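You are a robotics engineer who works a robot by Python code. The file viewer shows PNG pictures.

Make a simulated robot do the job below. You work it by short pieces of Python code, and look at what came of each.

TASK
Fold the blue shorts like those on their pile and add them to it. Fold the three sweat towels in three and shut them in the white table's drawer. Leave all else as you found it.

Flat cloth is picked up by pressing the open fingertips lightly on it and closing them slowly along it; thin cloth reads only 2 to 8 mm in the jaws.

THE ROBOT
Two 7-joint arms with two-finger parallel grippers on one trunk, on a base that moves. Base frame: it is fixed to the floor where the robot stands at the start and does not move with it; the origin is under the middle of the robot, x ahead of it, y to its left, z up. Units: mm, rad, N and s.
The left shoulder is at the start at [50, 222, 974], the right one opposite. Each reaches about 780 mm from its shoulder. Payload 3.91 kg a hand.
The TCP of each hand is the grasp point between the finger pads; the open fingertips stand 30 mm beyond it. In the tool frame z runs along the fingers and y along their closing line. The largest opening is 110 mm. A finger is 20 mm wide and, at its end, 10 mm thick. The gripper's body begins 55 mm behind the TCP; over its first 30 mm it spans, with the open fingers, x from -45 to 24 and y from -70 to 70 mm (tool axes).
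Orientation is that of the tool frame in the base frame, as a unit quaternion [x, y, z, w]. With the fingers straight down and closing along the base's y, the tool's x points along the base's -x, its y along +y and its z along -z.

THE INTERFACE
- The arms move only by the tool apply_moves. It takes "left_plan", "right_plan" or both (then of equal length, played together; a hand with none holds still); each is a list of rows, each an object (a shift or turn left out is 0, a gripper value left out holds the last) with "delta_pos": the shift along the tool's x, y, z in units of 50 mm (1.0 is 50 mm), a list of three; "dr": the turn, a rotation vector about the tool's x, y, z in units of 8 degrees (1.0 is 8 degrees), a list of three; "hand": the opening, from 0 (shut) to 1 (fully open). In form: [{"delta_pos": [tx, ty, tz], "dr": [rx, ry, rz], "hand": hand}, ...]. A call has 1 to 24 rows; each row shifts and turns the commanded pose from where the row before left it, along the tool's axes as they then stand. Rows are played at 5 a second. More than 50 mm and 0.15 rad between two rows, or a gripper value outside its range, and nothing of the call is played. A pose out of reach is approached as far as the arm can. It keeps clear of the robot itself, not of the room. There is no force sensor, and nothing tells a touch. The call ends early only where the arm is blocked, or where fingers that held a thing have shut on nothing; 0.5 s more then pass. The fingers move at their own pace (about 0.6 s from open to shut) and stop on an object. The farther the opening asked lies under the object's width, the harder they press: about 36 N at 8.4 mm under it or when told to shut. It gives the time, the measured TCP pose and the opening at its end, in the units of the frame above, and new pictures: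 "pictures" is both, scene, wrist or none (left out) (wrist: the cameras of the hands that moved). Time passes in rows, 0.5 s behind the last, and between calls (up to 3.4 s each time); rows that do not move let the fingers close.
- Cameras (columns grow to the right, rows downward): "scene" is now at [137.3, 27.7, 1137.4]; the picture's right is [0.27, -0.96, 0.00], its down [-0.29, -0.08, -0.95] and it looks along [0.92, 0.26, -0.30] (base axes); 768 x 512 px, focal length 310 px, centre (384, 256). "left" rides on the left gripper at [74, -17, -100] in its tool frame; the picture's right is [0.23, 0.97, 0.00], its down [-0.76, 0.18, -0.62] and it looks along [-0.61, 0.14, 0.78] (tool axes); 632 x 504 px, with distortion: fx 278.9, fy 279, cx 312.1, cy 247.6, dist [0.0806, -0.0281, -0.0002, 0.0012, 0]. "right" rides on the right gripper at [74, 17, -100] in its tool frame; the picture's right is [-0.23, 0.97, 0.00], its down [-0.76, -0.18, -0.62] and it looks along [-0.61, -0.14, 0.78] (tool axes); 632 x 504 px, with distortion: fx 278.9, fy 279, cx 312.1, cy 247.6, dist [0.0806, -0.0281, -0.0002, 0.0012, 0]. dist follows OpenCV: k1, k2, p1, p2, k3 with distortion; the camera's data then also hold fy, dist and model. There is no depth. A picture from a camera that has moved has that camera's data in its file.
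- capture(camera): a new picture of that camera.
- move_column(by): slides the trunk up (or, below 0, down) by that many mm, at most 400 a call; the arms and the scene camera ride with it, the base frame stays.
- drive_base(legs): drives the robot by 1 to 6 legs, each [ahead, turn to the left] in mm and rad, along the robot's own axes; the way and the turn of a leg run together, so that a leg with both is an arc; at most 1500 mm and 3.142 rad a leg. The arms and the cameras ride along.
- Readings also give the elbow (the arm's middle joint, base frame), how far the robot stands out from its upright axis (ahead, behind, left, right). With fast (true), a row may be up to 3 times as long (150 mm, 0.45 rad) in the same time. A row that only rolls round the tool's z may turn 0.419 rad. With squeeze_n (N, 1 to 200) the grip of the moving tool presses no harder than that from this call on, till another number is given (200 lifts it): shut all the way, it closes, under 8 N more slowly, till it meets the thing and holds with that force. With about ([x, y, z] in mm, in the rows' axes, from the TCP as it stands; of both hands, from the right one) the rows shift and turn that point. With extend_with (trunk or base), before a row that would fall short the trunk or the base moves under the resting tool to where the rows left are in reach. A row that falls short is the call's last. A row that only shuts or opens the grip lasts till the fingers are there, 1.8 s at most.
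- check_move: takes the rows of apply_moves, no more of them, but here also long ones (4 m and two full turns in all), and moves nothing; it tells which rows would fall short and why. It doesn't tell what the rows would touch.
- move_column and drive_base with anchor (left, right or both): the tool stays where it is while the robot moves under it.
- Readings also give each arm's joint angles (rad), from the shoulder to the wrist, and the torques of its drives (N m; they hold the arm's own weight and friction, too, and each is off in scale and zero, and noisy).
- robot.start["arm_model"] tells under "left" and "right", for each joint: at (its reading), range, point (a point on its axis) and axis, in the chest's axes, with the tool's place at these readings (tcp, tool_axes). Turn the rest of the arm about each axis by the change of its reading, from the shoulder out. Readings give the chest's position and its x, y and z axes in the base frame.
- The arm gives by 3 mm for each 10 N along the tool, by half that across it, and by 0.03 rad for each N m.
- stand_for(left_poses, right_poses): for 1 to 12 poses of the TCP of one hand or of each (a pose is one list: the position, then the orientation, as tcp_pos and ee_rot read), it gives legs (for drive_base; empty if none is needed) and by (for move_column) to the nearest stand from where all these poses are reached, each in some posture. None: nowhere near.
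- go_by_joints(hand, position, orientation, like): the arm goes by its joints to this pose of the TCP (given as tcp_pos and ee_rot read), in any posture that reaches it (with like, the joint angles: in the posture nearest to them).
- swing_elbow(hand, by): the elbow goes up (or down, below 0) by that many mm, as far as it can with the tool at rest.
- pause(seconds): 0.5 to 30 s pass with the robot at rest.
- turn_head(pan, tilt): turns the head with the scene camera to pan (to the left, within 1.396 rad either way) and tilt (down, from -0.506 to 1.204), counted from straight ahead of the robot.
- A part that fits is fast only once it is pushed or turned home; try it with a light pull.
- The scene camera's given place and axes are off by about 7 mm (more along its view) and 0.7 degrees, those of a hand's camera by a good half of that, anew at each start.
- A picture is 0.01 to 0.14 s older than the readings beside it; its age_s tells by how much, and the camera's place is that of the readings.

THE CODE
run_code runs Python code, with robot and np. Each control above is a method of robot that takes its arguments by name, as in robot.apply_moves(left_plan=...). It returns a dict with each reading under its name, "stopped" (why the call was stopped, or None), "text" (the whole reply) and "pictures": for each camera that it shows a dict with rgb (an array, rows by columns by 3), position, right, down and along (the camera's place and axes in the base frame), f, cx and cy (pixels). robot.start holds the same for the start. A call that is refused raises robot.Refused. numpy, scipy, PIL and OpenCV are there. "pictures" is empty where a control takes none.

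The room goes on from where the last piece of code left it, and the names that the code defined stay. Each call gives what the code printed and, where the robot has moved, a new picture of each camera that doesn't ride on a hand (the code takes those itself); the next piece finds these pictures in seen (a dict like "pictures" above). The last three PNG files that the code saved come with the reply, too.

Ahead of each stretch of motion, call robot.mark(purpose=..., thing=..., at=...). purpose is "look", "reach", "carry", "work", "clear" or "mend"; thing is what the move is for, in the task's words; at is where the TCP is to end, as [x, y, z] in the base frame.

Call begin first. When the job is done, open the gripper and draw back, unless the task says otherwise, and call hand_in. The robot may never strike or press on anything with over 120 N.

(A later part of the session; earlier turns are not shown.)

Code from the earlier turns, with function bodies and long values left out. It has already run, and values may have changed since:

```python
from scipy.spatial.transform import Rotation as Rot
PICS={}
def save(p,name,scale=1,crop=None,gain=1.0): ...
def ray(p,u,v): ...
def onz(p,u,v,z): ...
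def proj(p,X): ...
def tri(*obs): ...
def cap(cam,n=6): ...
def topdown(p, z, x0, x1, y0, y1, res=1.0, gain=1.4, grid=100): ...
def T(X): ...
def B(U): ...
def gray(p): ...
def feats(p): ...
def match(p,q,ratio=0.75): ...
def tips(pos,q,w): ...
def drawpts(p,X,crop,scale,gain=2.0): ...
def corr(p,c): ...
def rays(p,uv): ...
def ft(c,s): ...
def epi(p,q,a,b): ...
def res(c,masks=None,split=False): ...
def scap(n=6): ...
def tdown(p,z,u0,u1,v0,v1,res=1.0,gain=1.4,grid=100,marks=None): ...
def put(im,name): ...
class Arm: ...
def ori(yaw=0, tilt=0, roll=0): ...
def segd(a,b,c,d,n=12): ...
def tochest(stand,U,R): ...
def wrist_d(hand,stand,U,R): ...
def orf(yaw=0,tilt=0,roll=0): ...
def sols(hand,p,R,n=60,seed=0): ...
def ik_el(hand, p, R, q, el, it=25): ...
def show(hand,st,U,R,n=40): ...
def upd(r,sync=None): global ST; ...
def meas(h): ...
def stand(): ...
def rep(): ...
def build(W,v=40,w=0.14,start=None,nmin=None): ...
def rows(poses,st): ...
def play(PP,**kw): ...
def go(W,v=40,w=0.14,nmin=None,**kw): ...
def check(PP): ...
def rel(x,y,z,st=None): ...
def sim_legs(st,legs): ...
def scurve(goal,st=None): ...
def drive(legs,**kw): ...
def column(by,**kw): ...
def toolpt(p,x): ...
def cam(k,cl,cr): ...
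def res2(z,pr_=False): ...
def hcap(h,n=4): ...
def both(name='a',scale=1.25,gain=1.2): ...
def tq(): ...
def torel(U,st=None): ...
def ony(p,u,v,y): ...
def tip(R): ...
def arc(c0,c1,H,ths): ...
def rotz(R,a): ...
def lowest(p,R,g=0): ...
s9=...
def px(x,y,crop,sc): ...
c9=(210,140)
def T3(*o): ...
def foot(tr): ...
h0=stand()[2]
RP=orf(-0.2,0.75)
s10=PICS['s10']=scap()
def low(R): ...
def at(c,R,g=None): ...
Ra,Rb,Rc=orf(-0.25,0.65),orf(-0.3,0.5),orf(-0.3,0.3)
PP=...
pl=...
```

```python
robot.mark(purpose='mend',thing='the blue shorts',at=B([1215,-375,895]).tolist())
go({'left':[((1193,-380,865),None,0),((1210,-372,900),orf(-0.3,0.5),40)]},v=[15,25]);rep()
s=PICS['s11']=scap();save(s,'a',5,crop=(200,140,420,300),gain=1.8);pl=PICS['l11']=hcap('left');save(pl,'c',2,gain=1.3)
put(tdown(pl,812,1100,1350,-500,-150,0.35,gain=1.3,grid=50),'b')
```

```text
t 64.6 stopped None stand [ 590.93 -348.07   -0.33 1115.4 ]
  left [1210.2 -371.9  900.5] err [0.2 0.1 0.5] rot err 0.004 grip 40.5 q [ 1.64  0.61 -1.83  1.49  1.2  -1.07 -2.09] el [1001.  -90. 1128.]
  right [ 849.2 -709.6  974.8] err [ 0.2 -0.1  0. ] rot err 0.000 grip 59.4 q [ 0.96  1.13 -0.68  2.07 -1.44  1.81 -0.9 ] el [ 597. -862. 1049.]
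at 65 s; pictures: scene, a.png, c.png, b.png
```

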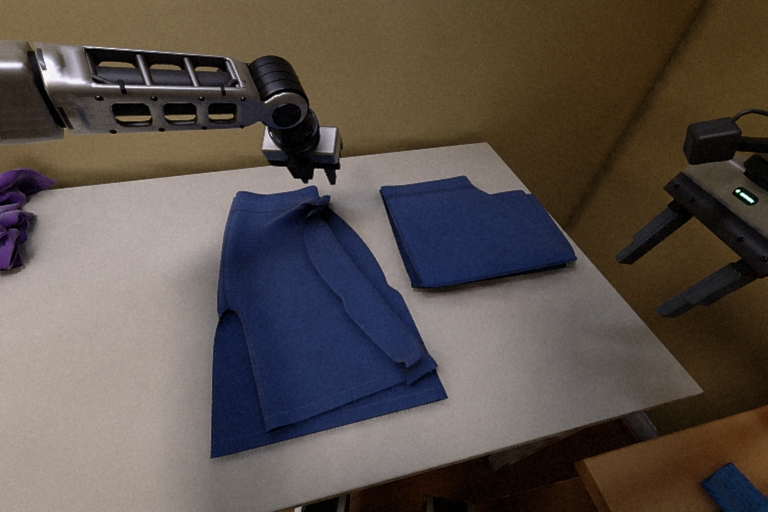

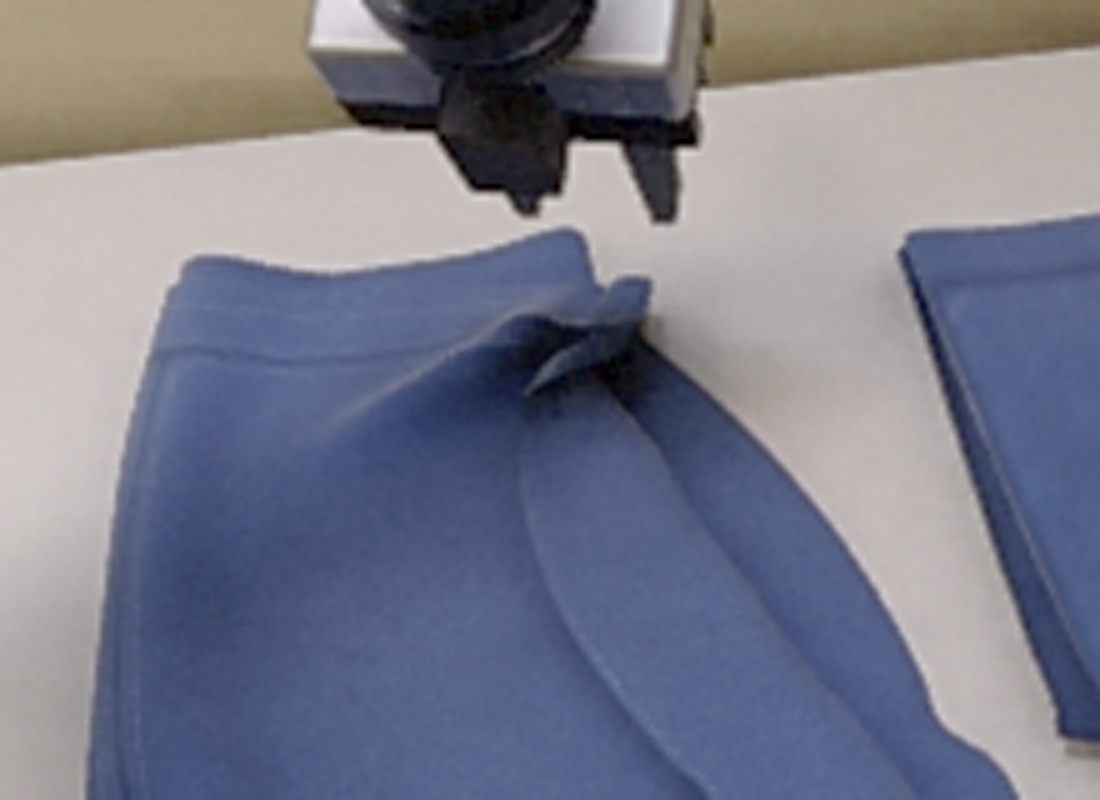

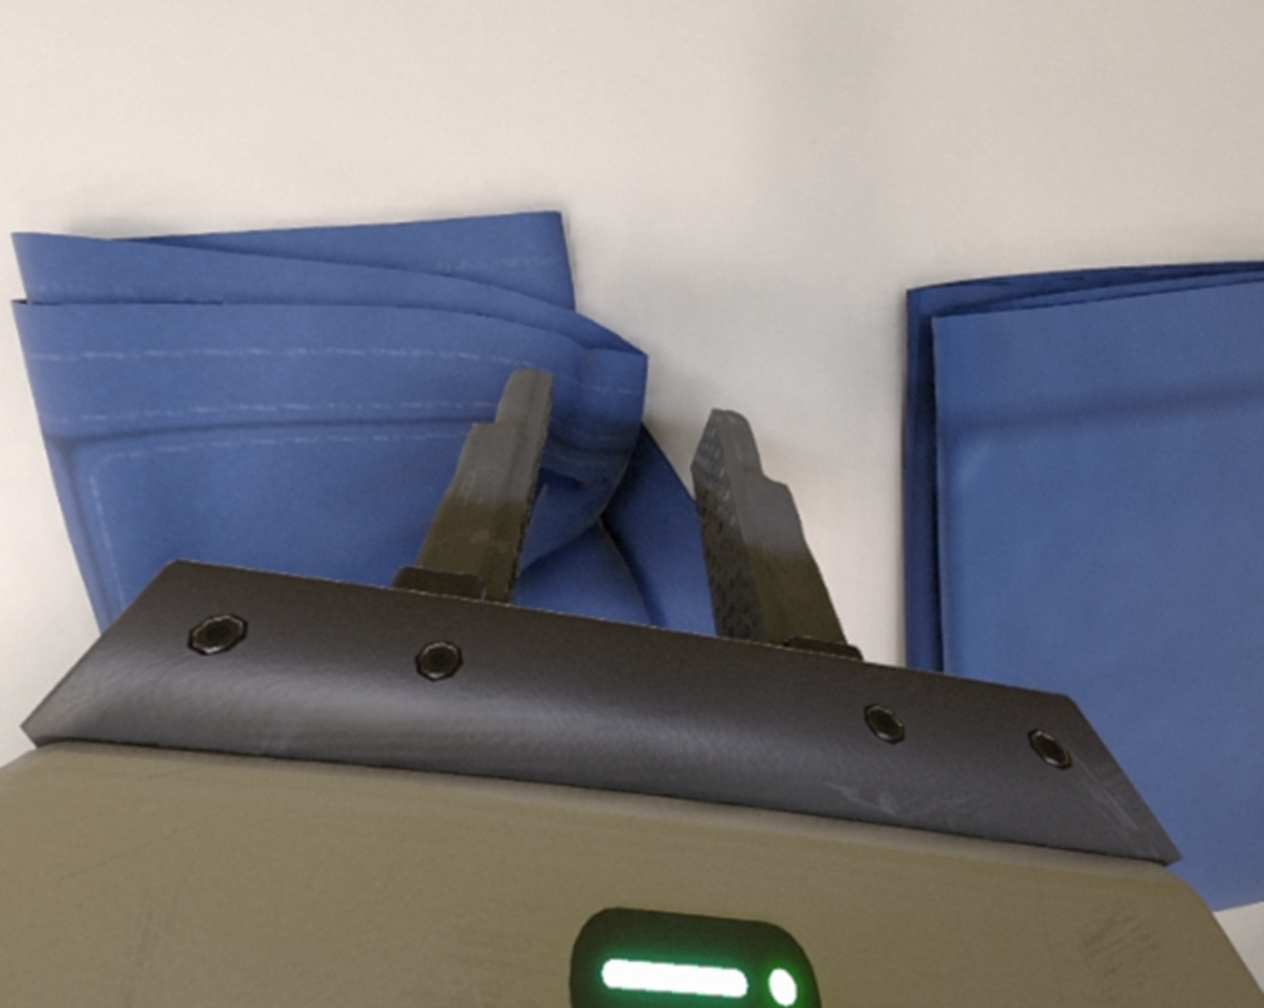

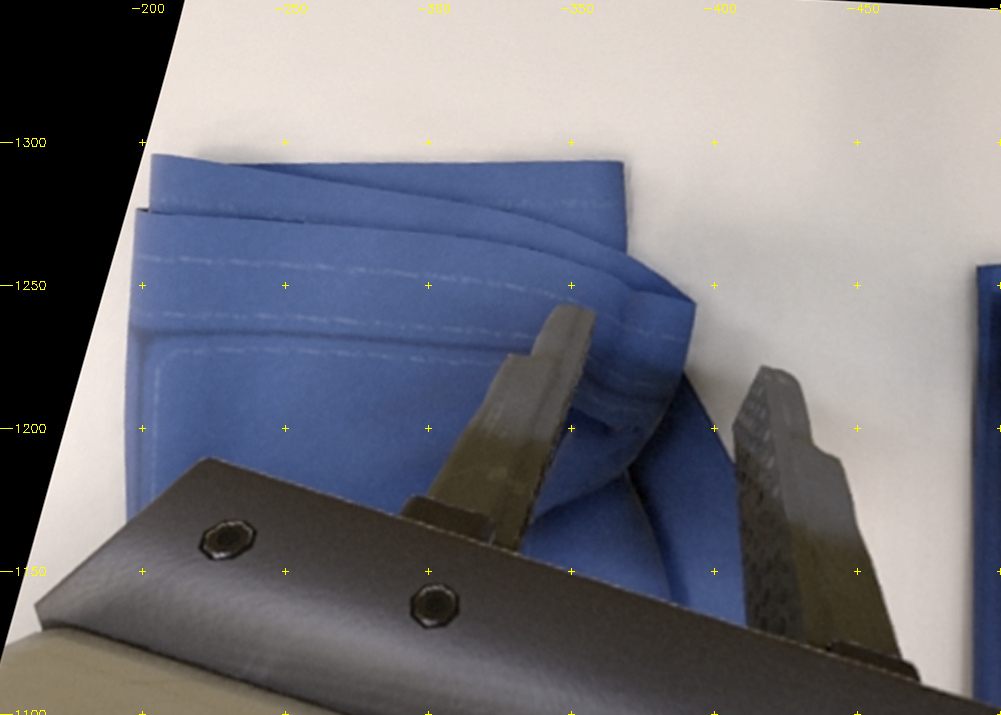

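```python
print('waist corner',T3((PICS['l11'],323.2,177.2),(PICS['s11'],*px(648,281,(200,140),5))))
print('kink',T3((PICS['l11'],301,260),(PICS['s11'],*px(600,368,(200,140),5))))
RH=orf(0.1,0.2)
PP=build({'right':[((862,-438,905),RH,36)]},v=35)
if 'every row' in check(PP)['text']:
    robot.mark(purpose='mend',thing='the blue shorts',at=B([862,-438,905]).tolist())
    play(PP);rep()
    pr=PICS['r12']=hcap('right');save(pr,'a',2,gain=1.3)
    save(PICS['s10'],'b',10,crop=(370,330,470,410),gain=1.8)
```

```text
waist corner (array([1243.6, -391. ,  818.7]), array([1.4, 1.4]))
kink (array([1187.1, -367.8,  823.7]), array([2., 2.]))
10 rows: every row is in reach
t 67.1 stopped None stand [ 590.93 -348.07   -0.33 1114.8 ]
  left [1210.  -372.2  900.3] err [ 0.  -0.2  0.3] rot err 0.002 grip 40.5 q [ 1.64  0.61 -1.83  1.49  1.21 -1.07 -2.09] el [1001.  -90. 1127.]
  right [ 861.9 -438.4  904.5] err [-0.1 -0.4 -0.5] rot err 0.005 grip 35.7 q [ 1.32  0.29 -1.47  2.24 -1.94  1.73  1.47] el [ 813. -727. 1045.]
at 67 s; pictures: scene, a.png, b.png
```

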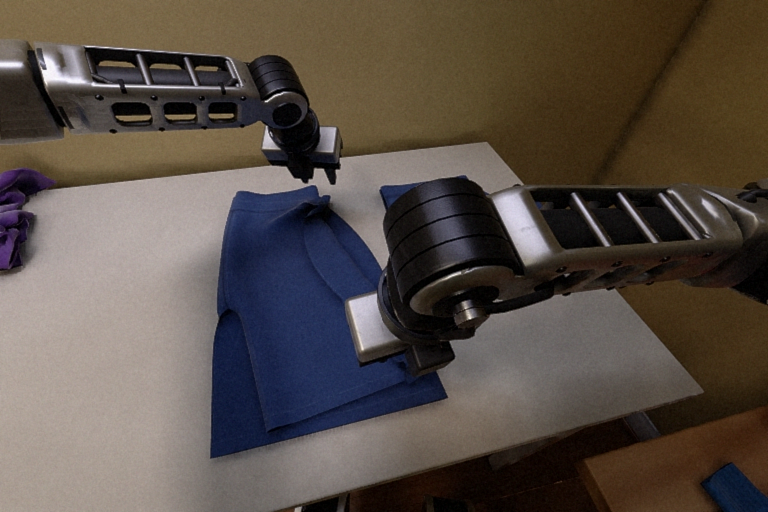

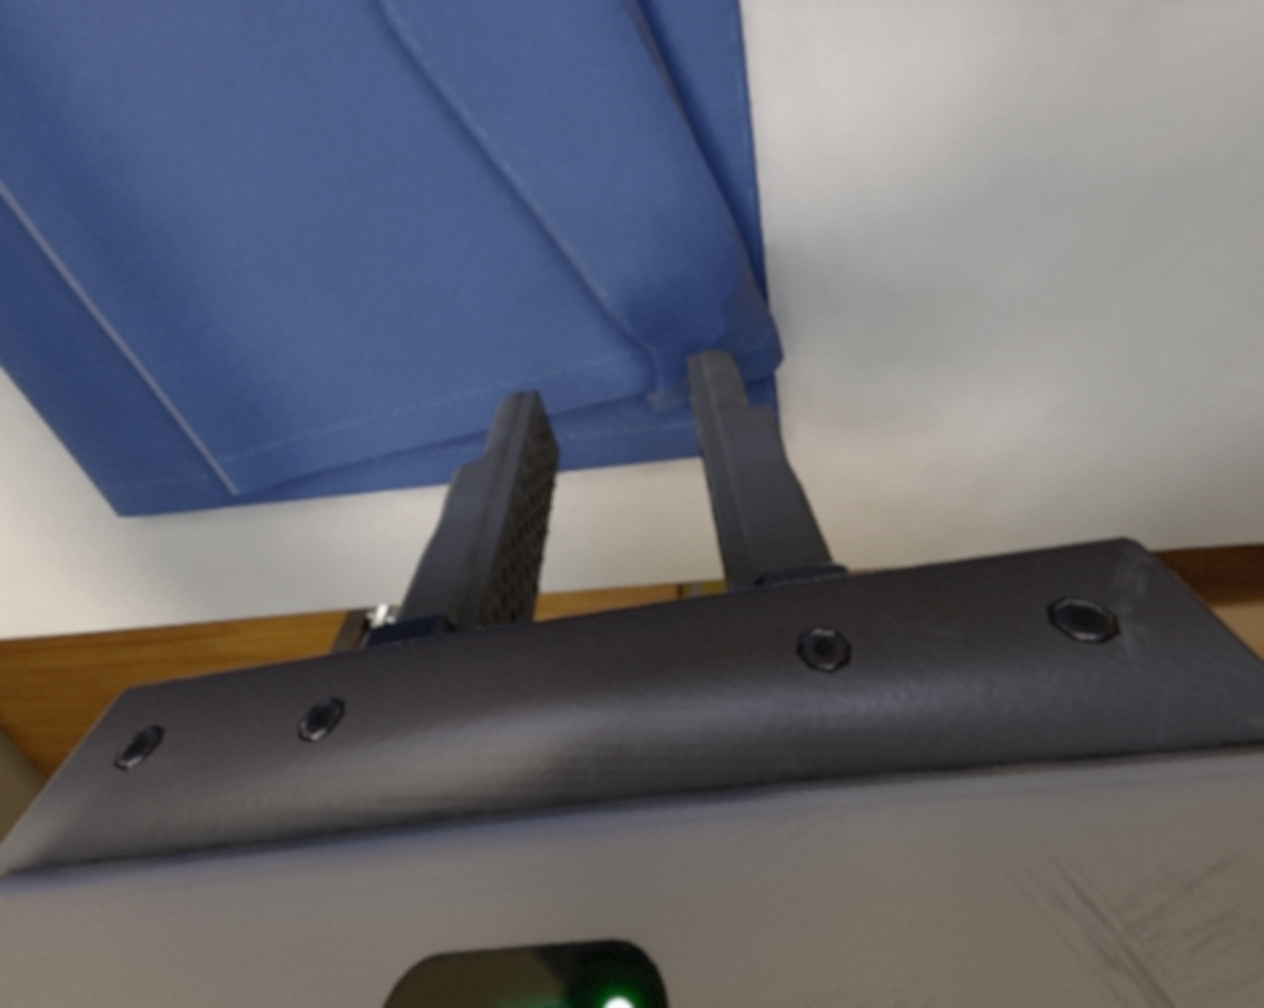

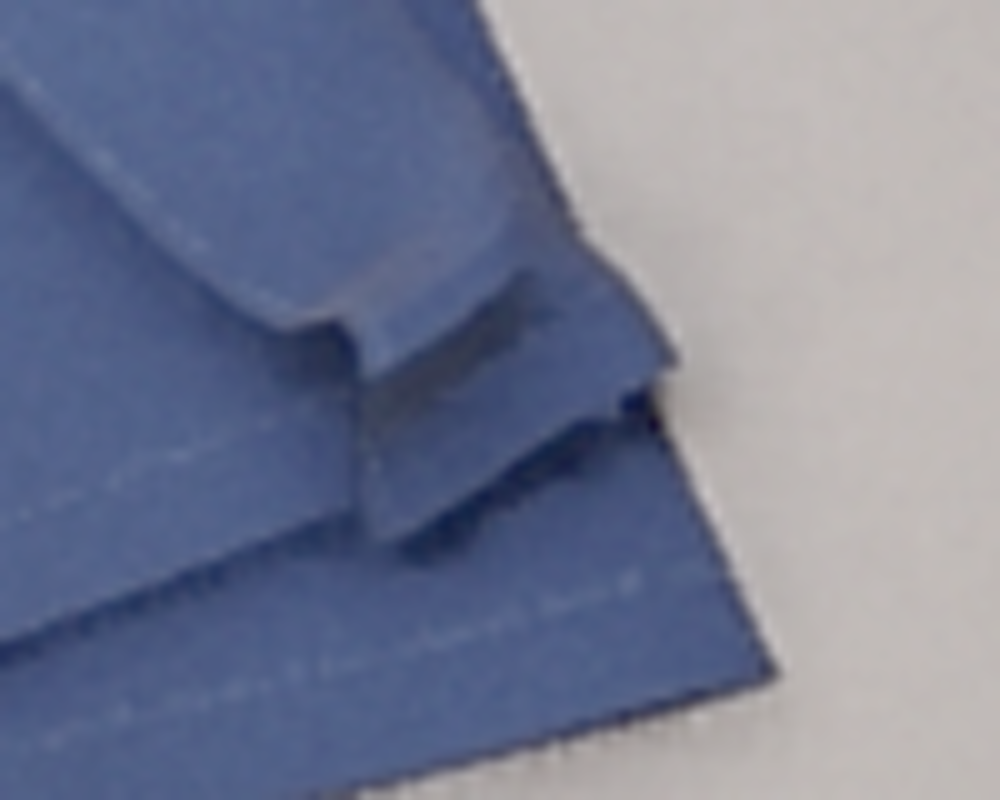

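```python
r12=PICS['r12'];c=(370,330)
print('ridge top',T3((r12,327.2,174.7),(s10,*px(345,330,c,10)),(s9,*px(1048,570,c9,4))))
print('corner',T3((r12,323.7,199.5),(s10,*px(378,542,c,10)),(s9,*px(1056,630,c9,4))))
print('strip fold end',T3((r12,391.5,178.5),(s10,*px(680,365,c,10)),(s9,*px(1119,556,c9,4))))
print('bottom corner',T3((s10,*px(778,675,c,10)),(s9,*px(1183,635,c9,4))))
print('inner hem top',T3((r12,119,247),(s10,*px(355,906,(150,130),3)),(s9,*px(712,896,c9,4))))
print('inner hem bottom',T3((r12,58.5,257.5),(s10,*px(184,984,(150,130),3)),(s9,*px(558,1036,c9,4))))
save(r12,'a',8,crop=(280,130,410,240),gain=1.3)
```

```text
ridge top (array([ 867.9, -448.7,  826.2]), array([2.3, 2.3, 3.9]))
corner (array([ 848.1, -445.1,  810. ]), array([1.4, 1.5, 0.6]))
strip fold end (array([ 859.8, -490.9,  813.6]), array([0.8, 0.6, 1.1]))
bottom corner (array([ 822.8, -492.7,  802. ]), array([0.4, 0.4]))
inner hem top (array([ 828.5, -273.9,  810.2]), array([2.8, 1.3, 1.5]))
inner hem bottom (array([ 819. , -209.4,  800. ]), array([2.5, 1.4, 1.5]))
at 67 s; pictures: a.png
```

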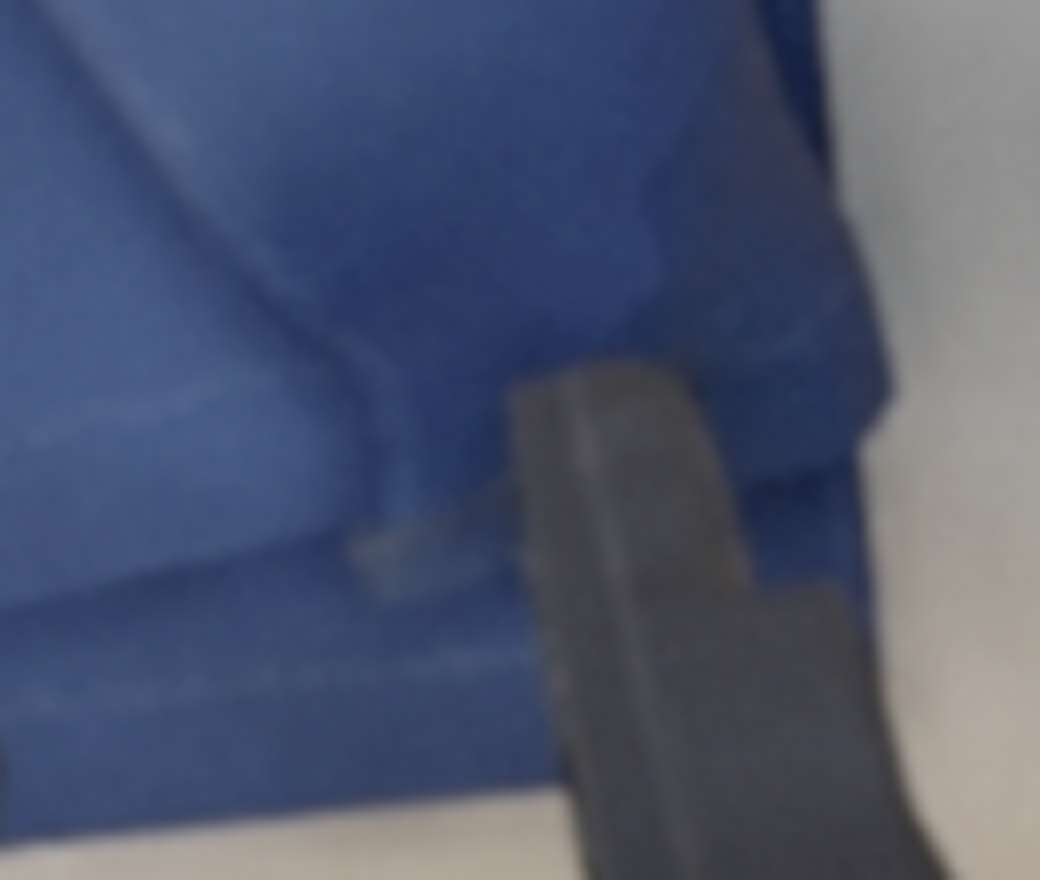

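```python
RW=orf(-0.18,0.3);RH=orf(0.05,0.0)
robot.mark(purpose='mend',thing='the blue shorts',at=B([860,-458,841]).tolist())
ok=go({'left':[at((1222,-383,835),RW,34),at((1222,-383,809.5),RW,34)],'right':[at((860,-452,835),RH,34),at((860,-452,810.5),RH,34)]},v=[20,8])
rep();both('a')
ok=go({'left':[at((1223,-376,809.5),RW,14),at((1224,-372,809.5),RW,0),(None,None,0)],'right':[at((860,-460,810.5),RH,14),at((860,-464,810.5),RH,0),(None,None,0)]},nmin=[4,1,2])
rep();both('b')
```

```text
t 69.0 stopped None stand [ 590.93 -348.07   -0.33 1115.3 ]
  left [1223.  -383.2  841.5] err [ 0.3 -0.1  0.4] rot err 0.006 grip 34.2 q [ 1.52  0.42 -1.83  1.12  1.41 -1.12 -2.21] el [1008. -145. 1097.]
  right [ 860.  -452.1  841.2] err [ 0.  -0.1  0.7] rot err 0.004 grip 31.8 q [ 1.2   0.33 -1.54  2.09 -1.92  1.66  1.36] el [ 797. -732. 1012.]
t 70.8 stopped None stand [ 590.93 -348.07   -0.33 1115.3 ]
  left [1224.3 -372.5  841.4] err [-0.3 -0.4  0.3] rot err 0.004 grip 4.8 q [ 1.52  0.45 -1.83  1.15  1.4  -1.11 -2.21] el [1007. -135. 1098.]
  right [ 859.9 -464.   841.4] err [-0.1  0.   0.9] rot err 0.002 grip 2.4 q [ 1.2   0.37 -1.54  2.11 -1.92  1.66  1.34] el [ 790. -743. 1014.]
at 71 s; pictures: scene, a.png, b.png
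```

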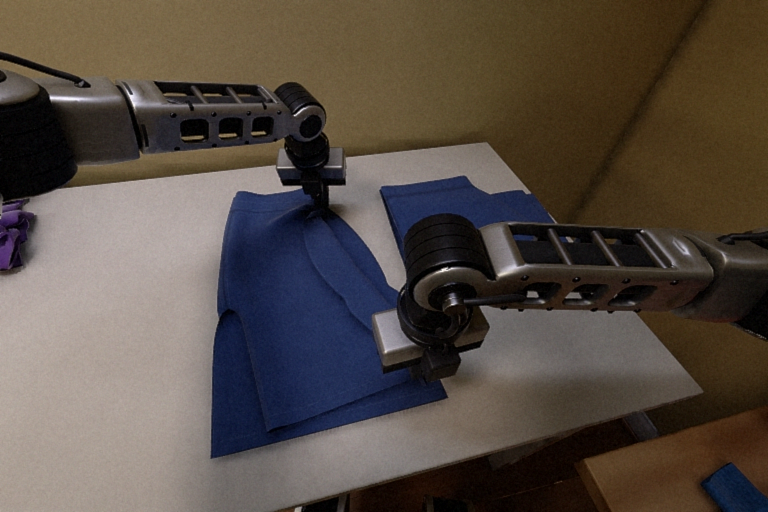

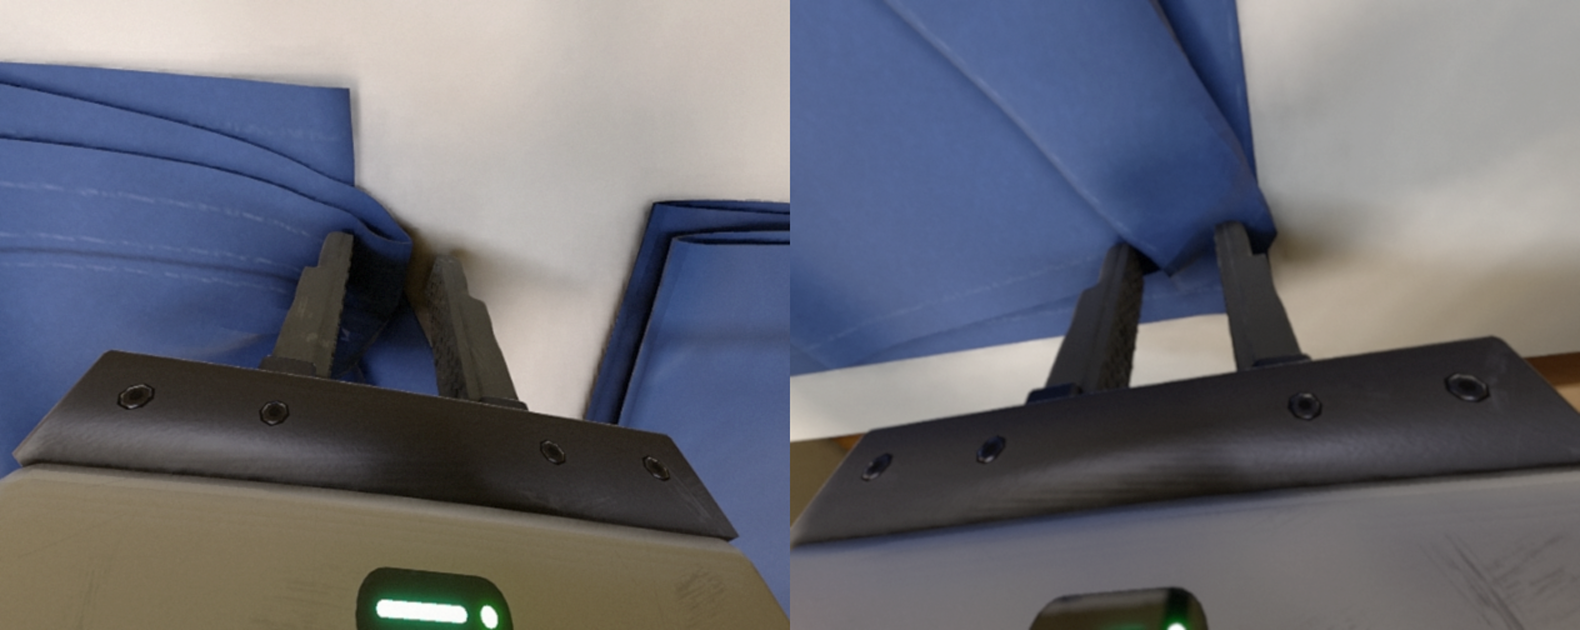

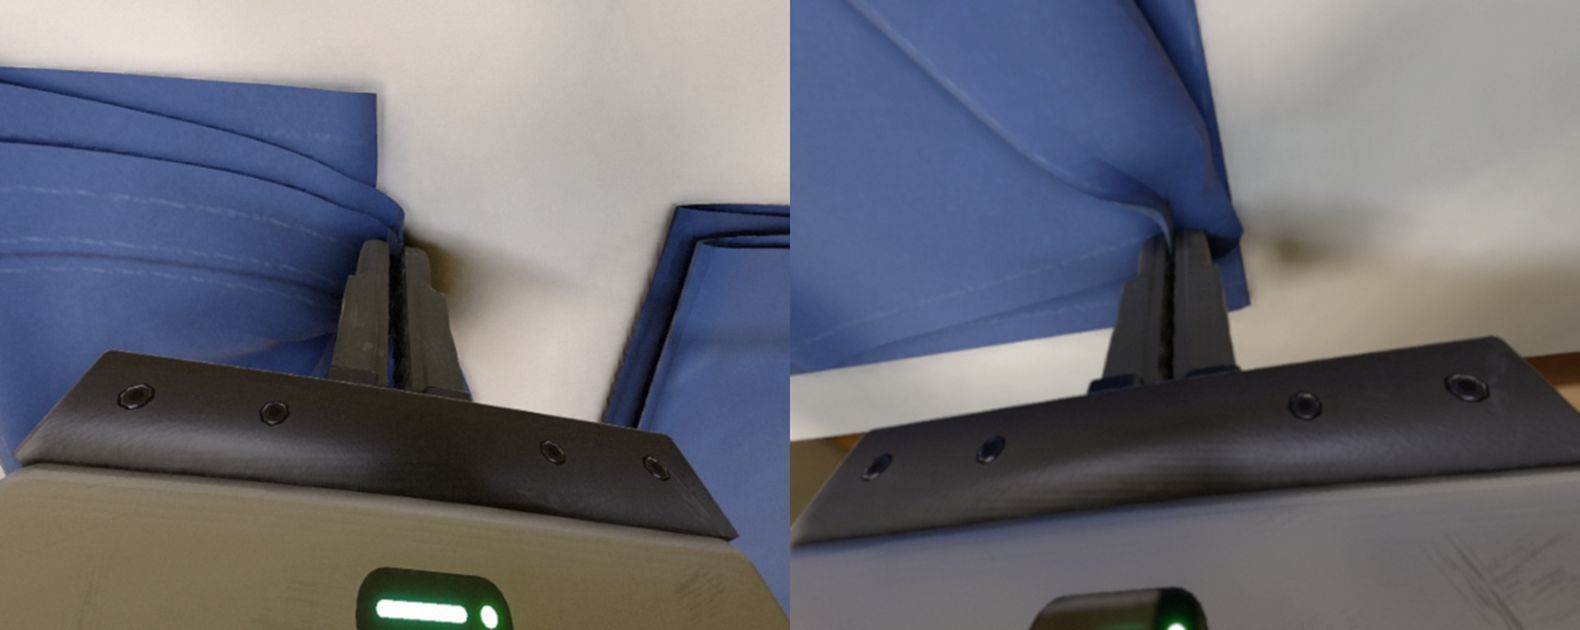

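```python
def tp(c,R,g=0): return (np.array(c,float)-R@[0,0,28.],R,g)
def rl(yaw,tilt,roll): return Rot.from_euler('x',roll).as_matrix()@orf(yaw,tilt)
W={'left':[tp((1245,-345,850),rl(-0.15,0.35,0.05)),tp((1275,-275,915),rl(-0.05,0.35,0.15)),tp((1281,-195,955),rl(0,0.35,0.1))],
   'right':[tp((850,-452,875),rl(0.05,0,0.25)),tp((842,-360,990),rl(0.05,0.1,0.5)),tp((840,-255,1055),rl(0.05,0.15,0.6))]}
PP=build(W,v=25)
for h in W: print(h,[round(wrist_d(h,stand(),p,R)[0]) for p,R,g in W[h]],tochest(stand(),*W[h][-1][:2])[0])
check(PP)
```

```text
left [503, 512, 502] [ 595.7   361.67 -134.13]
right [293, 284, 332] [206.93 152.05 -37.57]
13 rows: every row is in reach
at 71 s; pictures: scene
```

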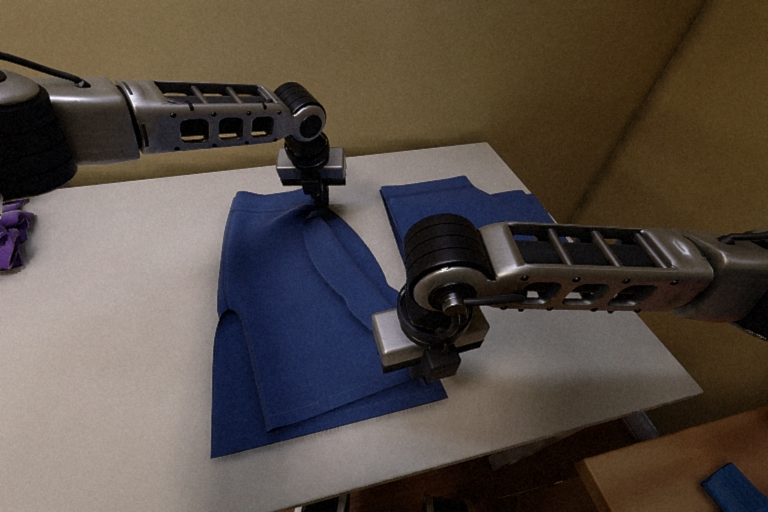

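```python
W['right']=[tp((850,-452,875),rl(0.05,0,0.25)),tp((842,-360,985),rl(0.05,0.0,0.55)),tp((840,-255,1048),rl(0.05,0.0,0.75))]
PP=build(W,v=25)
if 'every row' in check(PP)['text']:
    robot.mark(purpose='mend',thing='the blue shorts',at=B(W['right'][-1][0]).tolist())
    play(PP);rep();both('a')
    s=scap();save(s,'b',2,gain=1.8)
```

```text
13 rows: every row is in reach
t 74.1 stopped None stand [ 590.93 -348.07   -0.33 1115.3 ]
  left [1271.5 -197.2  981.2] err [0.1 0.5 0. ] rot err 0.006 grip 4.8 q [ 1.81  0.79 -1.83  1.22  1.45 -1.36 -2.38] el [ 981.  -37. 1163.]
  right [ 839.5 -273.5 1068.3] err [-0.5  0.6 -0.2] rot err 0.003 grip 2.4 q [ 1.37  0.01 -1.09  2.06 -1.61  1.33  1.62] el [ 849. -654. 1066.]
at 76 s; pictures: scene, a.png, b.png
```

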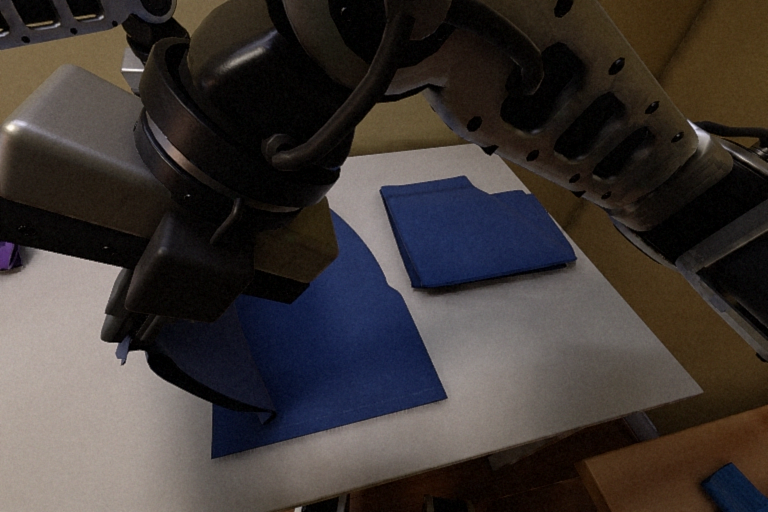

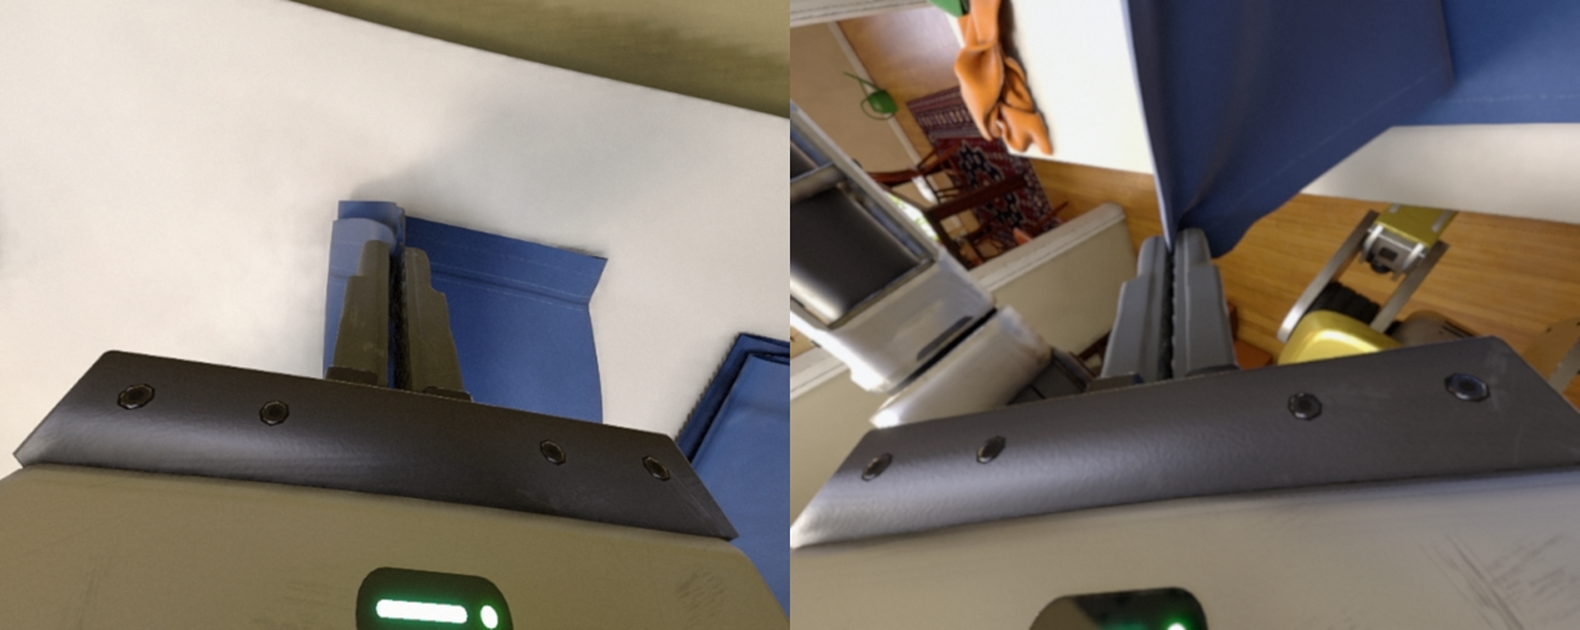

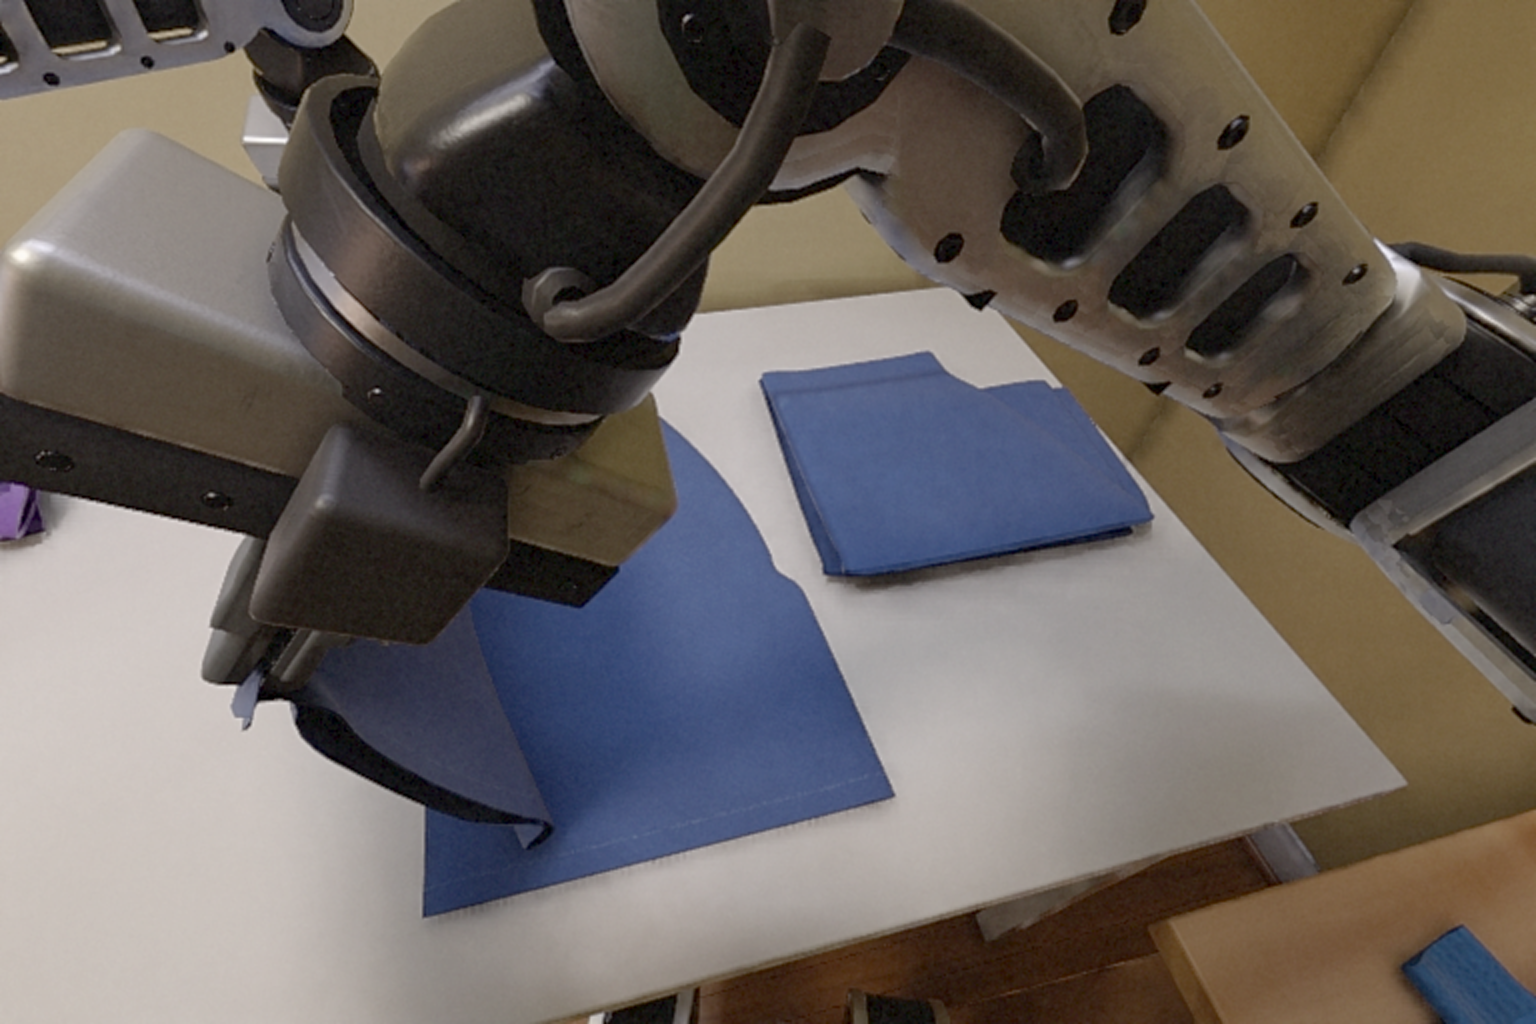

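```python
pl,pr=hcap('left'),hcap('right')
put(np.hstack([tdown(pr,808,750,1100,-450,-50,0.6,grid=50),tdown(s,808,750,1100,-450,-50,0.6,grid=50,gain=2)]),'a')
put(tdown(pl,812,1100,1350,-450,-50,0.5,grid=50),'b')
```

```text
at 76 s; pictures: a.png, b.png
```

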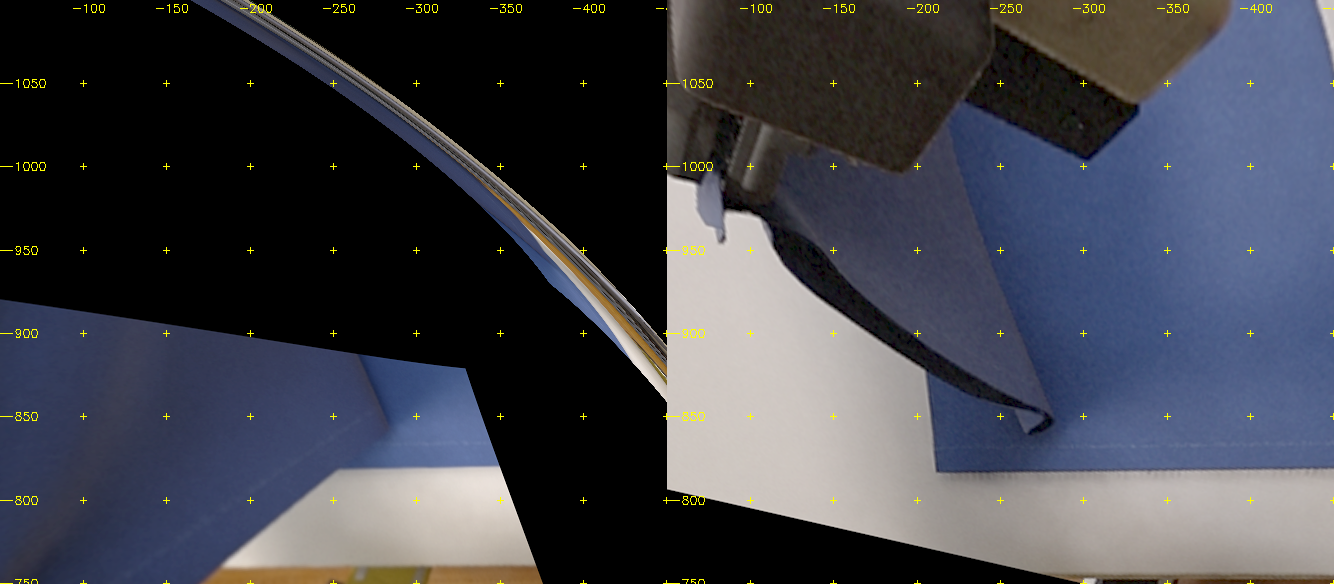

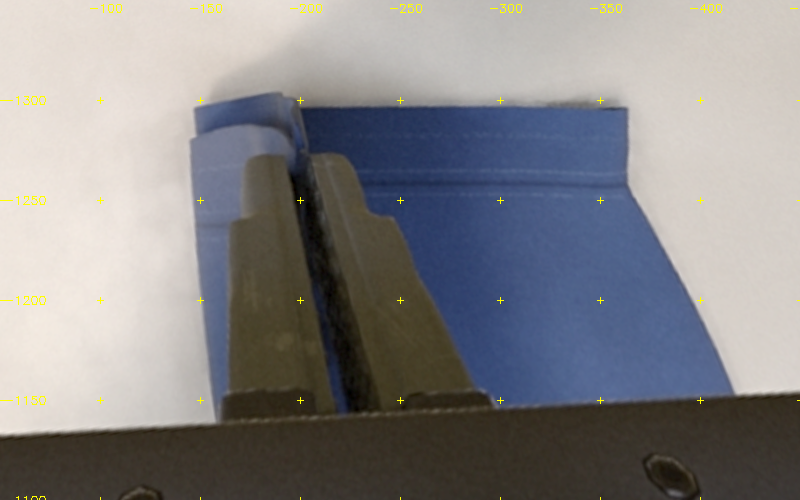

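```python
W={'left':[tp((1281,-190,958),rl(0,0.35,0.1))],'right':[tp((836,-208,1083),rl(0.05,0.0,0.8))]}
PP=build(W,v=15)
if 'every row' in check(PP)['text']:
    robot.mark(purpose='mend',thing='the blue shorts',at=B(W['right'][-1][0]).tolist())
    play(PP);rep();pl,pr=both('a')
    s=scap();save(s,'b',2,gain=1.8)
    put(np.hstack([tdown(pr,808,750,1100,-450,-50,0.6,grid=50),tdown(s,808,750,1100,-450,-50,0.6,grid=50,gain=2)]),'c')
```

```text
4 rows: every row is in reach
t 76.7 stopped None stand [ 590.93 -348.07   -0.33 1115.3 ]
  left [1271.4 -192.6  984.6] err [0.  0.1 0.4] rot err 0.006 grip 4.8 q [ 1.81  0.8  -1.83  1.22  1.45 -1.36 -2.4 ] el [ 979.  -34. 1164.]
  right [ 836.  -228.  1102.6] err [0.  0.1 0.1] rot err 0.005 grip 2.4 q [ 1.45 -0.14 -1.07  1.95 -1.62  1.31  1.69] el [ 861. -612. 1090.]
at 79 s; pictures: scene, a.png, b.png, c.png
```

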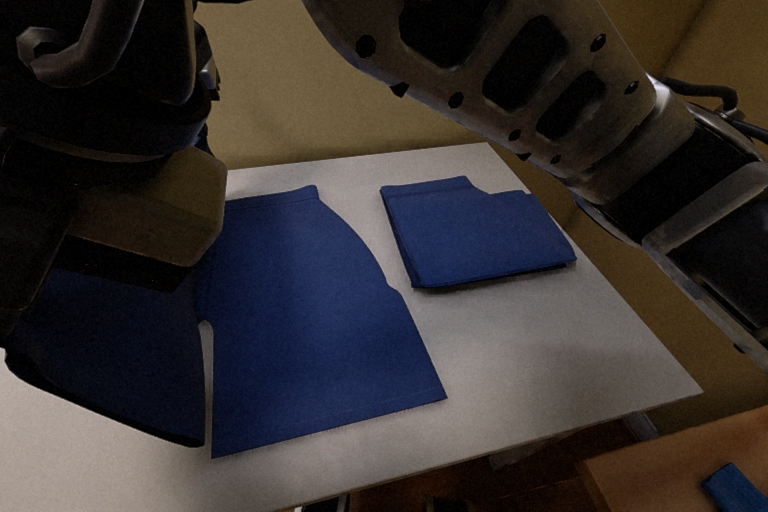

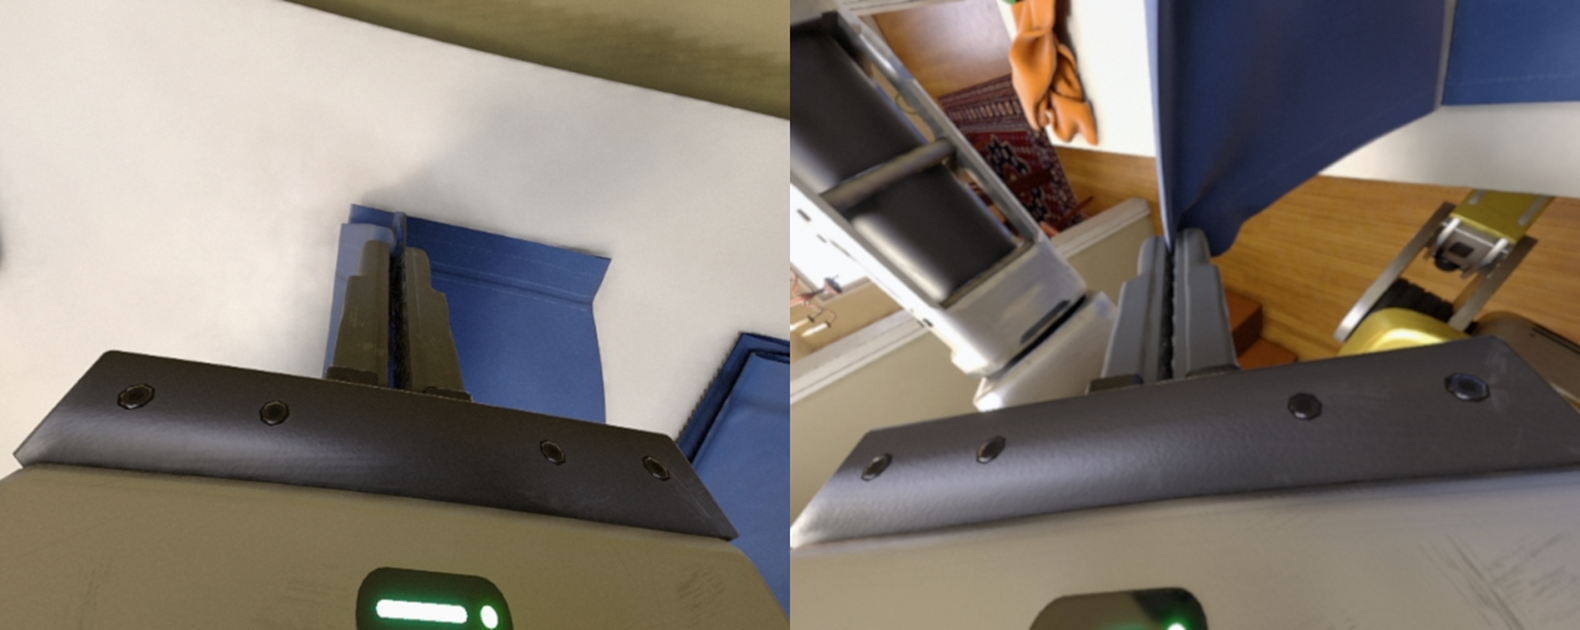

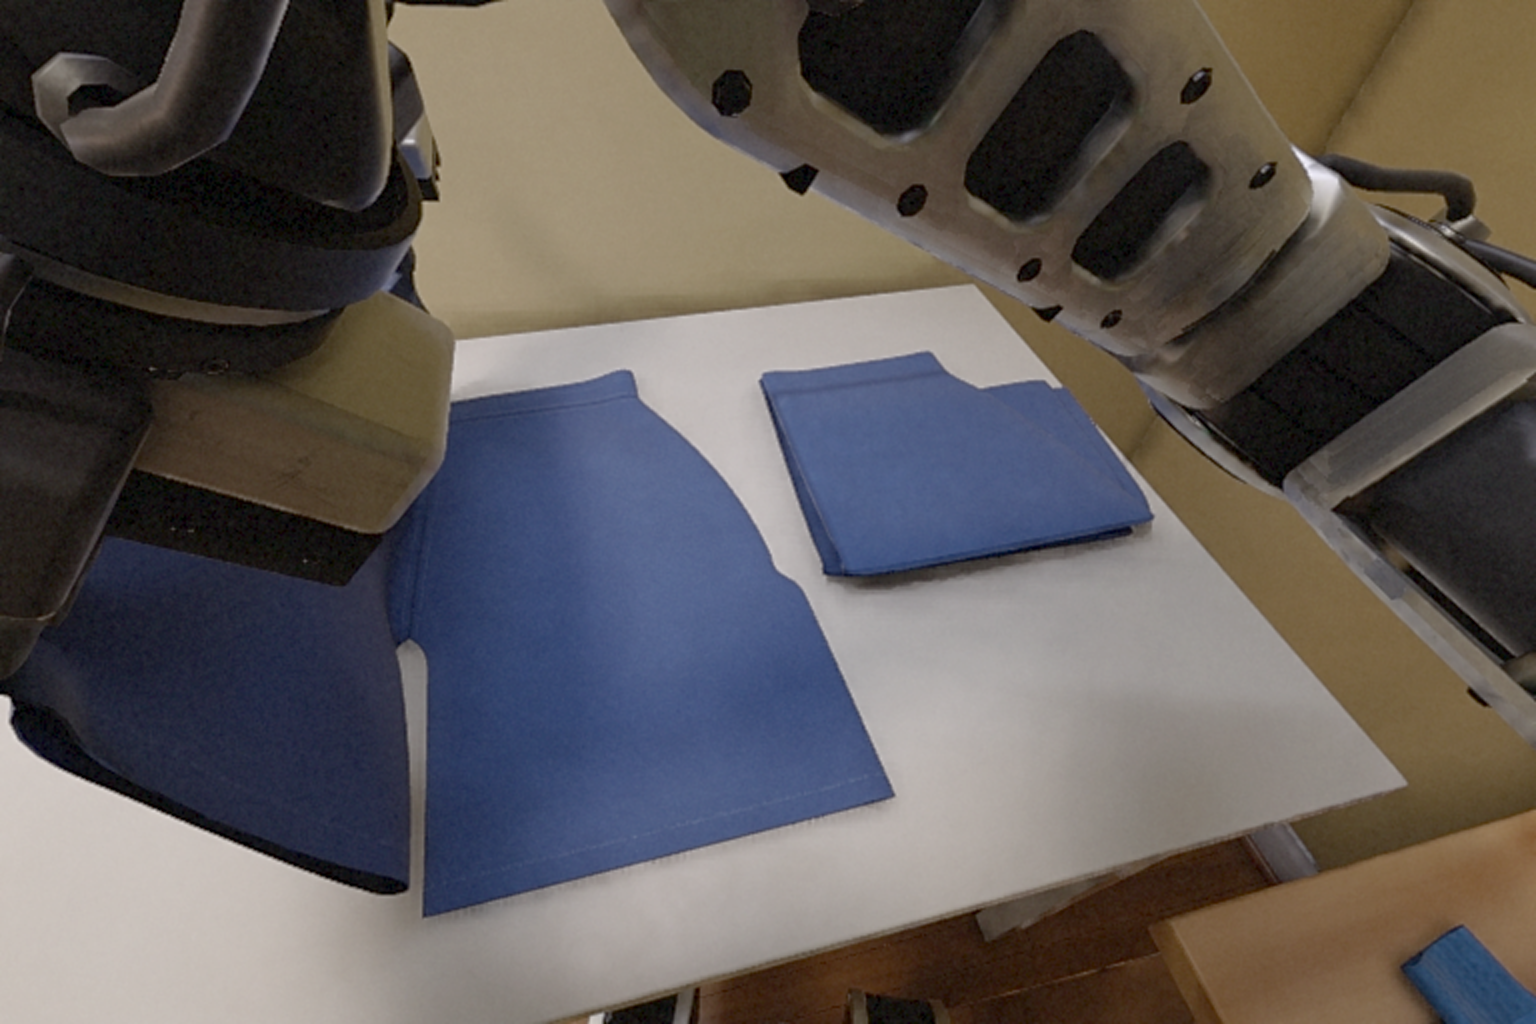

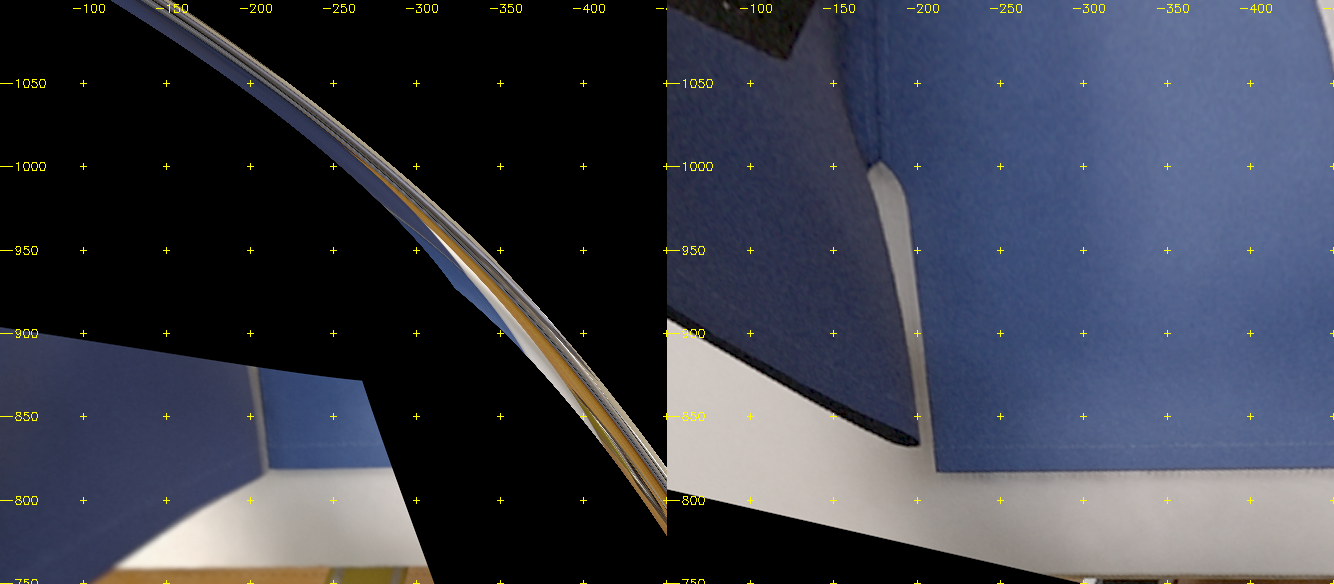

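```python
W={'left':[tp((1281,-215,950),rl(0,0.38,0.15)),tp((1281,-262,915),rl(0,0.45,0.25)),tp((1281,-310,865),rl(0,0.55,0.35)),tp((1281,-338,822),rl(0,0.6,0.4))],
   'right':[tp((836,-250,1056),rl(0.05,0.0,0.8)),tp((836,-335,990),rl(0.05,0.0,0.82)),tp((836,-415,903),rl(0.05,0.0,0.85)),tp((836,-464,828),rl(0.05,0.0,0.85))]}
print(lowest(*W['left'][-1][:2],24),lowest(*W['right'][-1][:2],24))
PP=build(W,v=22)
if 'every row' in check(PP)['text']:
    robot.mark(purpose='work',thing='the blue shorts',at=B(W['right'][-1][0]).tolist())
    play(PP);rep();pl,pr=both('a')
    s=scap();save(s,'b',3,crop=(150,130,620,512),gain=1.8)
    put(tdown(s,810,750,1400,-850,-100,0.7,gain=1.8),'c')
```

```text
(np.float64(806.7), np.float64(834.4), np.float64(924.7)) (np.float64(809.8), np.float64(828.6), np.float64(877.9))
17 rows: every row is in reach
t 82.7 stopped None stand [ 590.93 -348.07   -0.33 1114.7 ]
  left [1264.6 -347.1  843.1] err [-0.5 -0.1 -0.2] rot err 0.004 grip 4.8 q [ 1.54  0.27 -2.01  1.02  1.04 -1.26 -1.96] el [1006. -189. 1096.]
  right [ 835.5 -485.6  846.1] err [-0.5 -0.6 -0.4] rot err 0.007 grip 2.4 q [ 0.67  0.88 -1.09  2.17 -1.52  1.06  0.59] el [ 622. -823.  961.]
at 83 s; pictures: scene, a.png, b.png, c.png
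```

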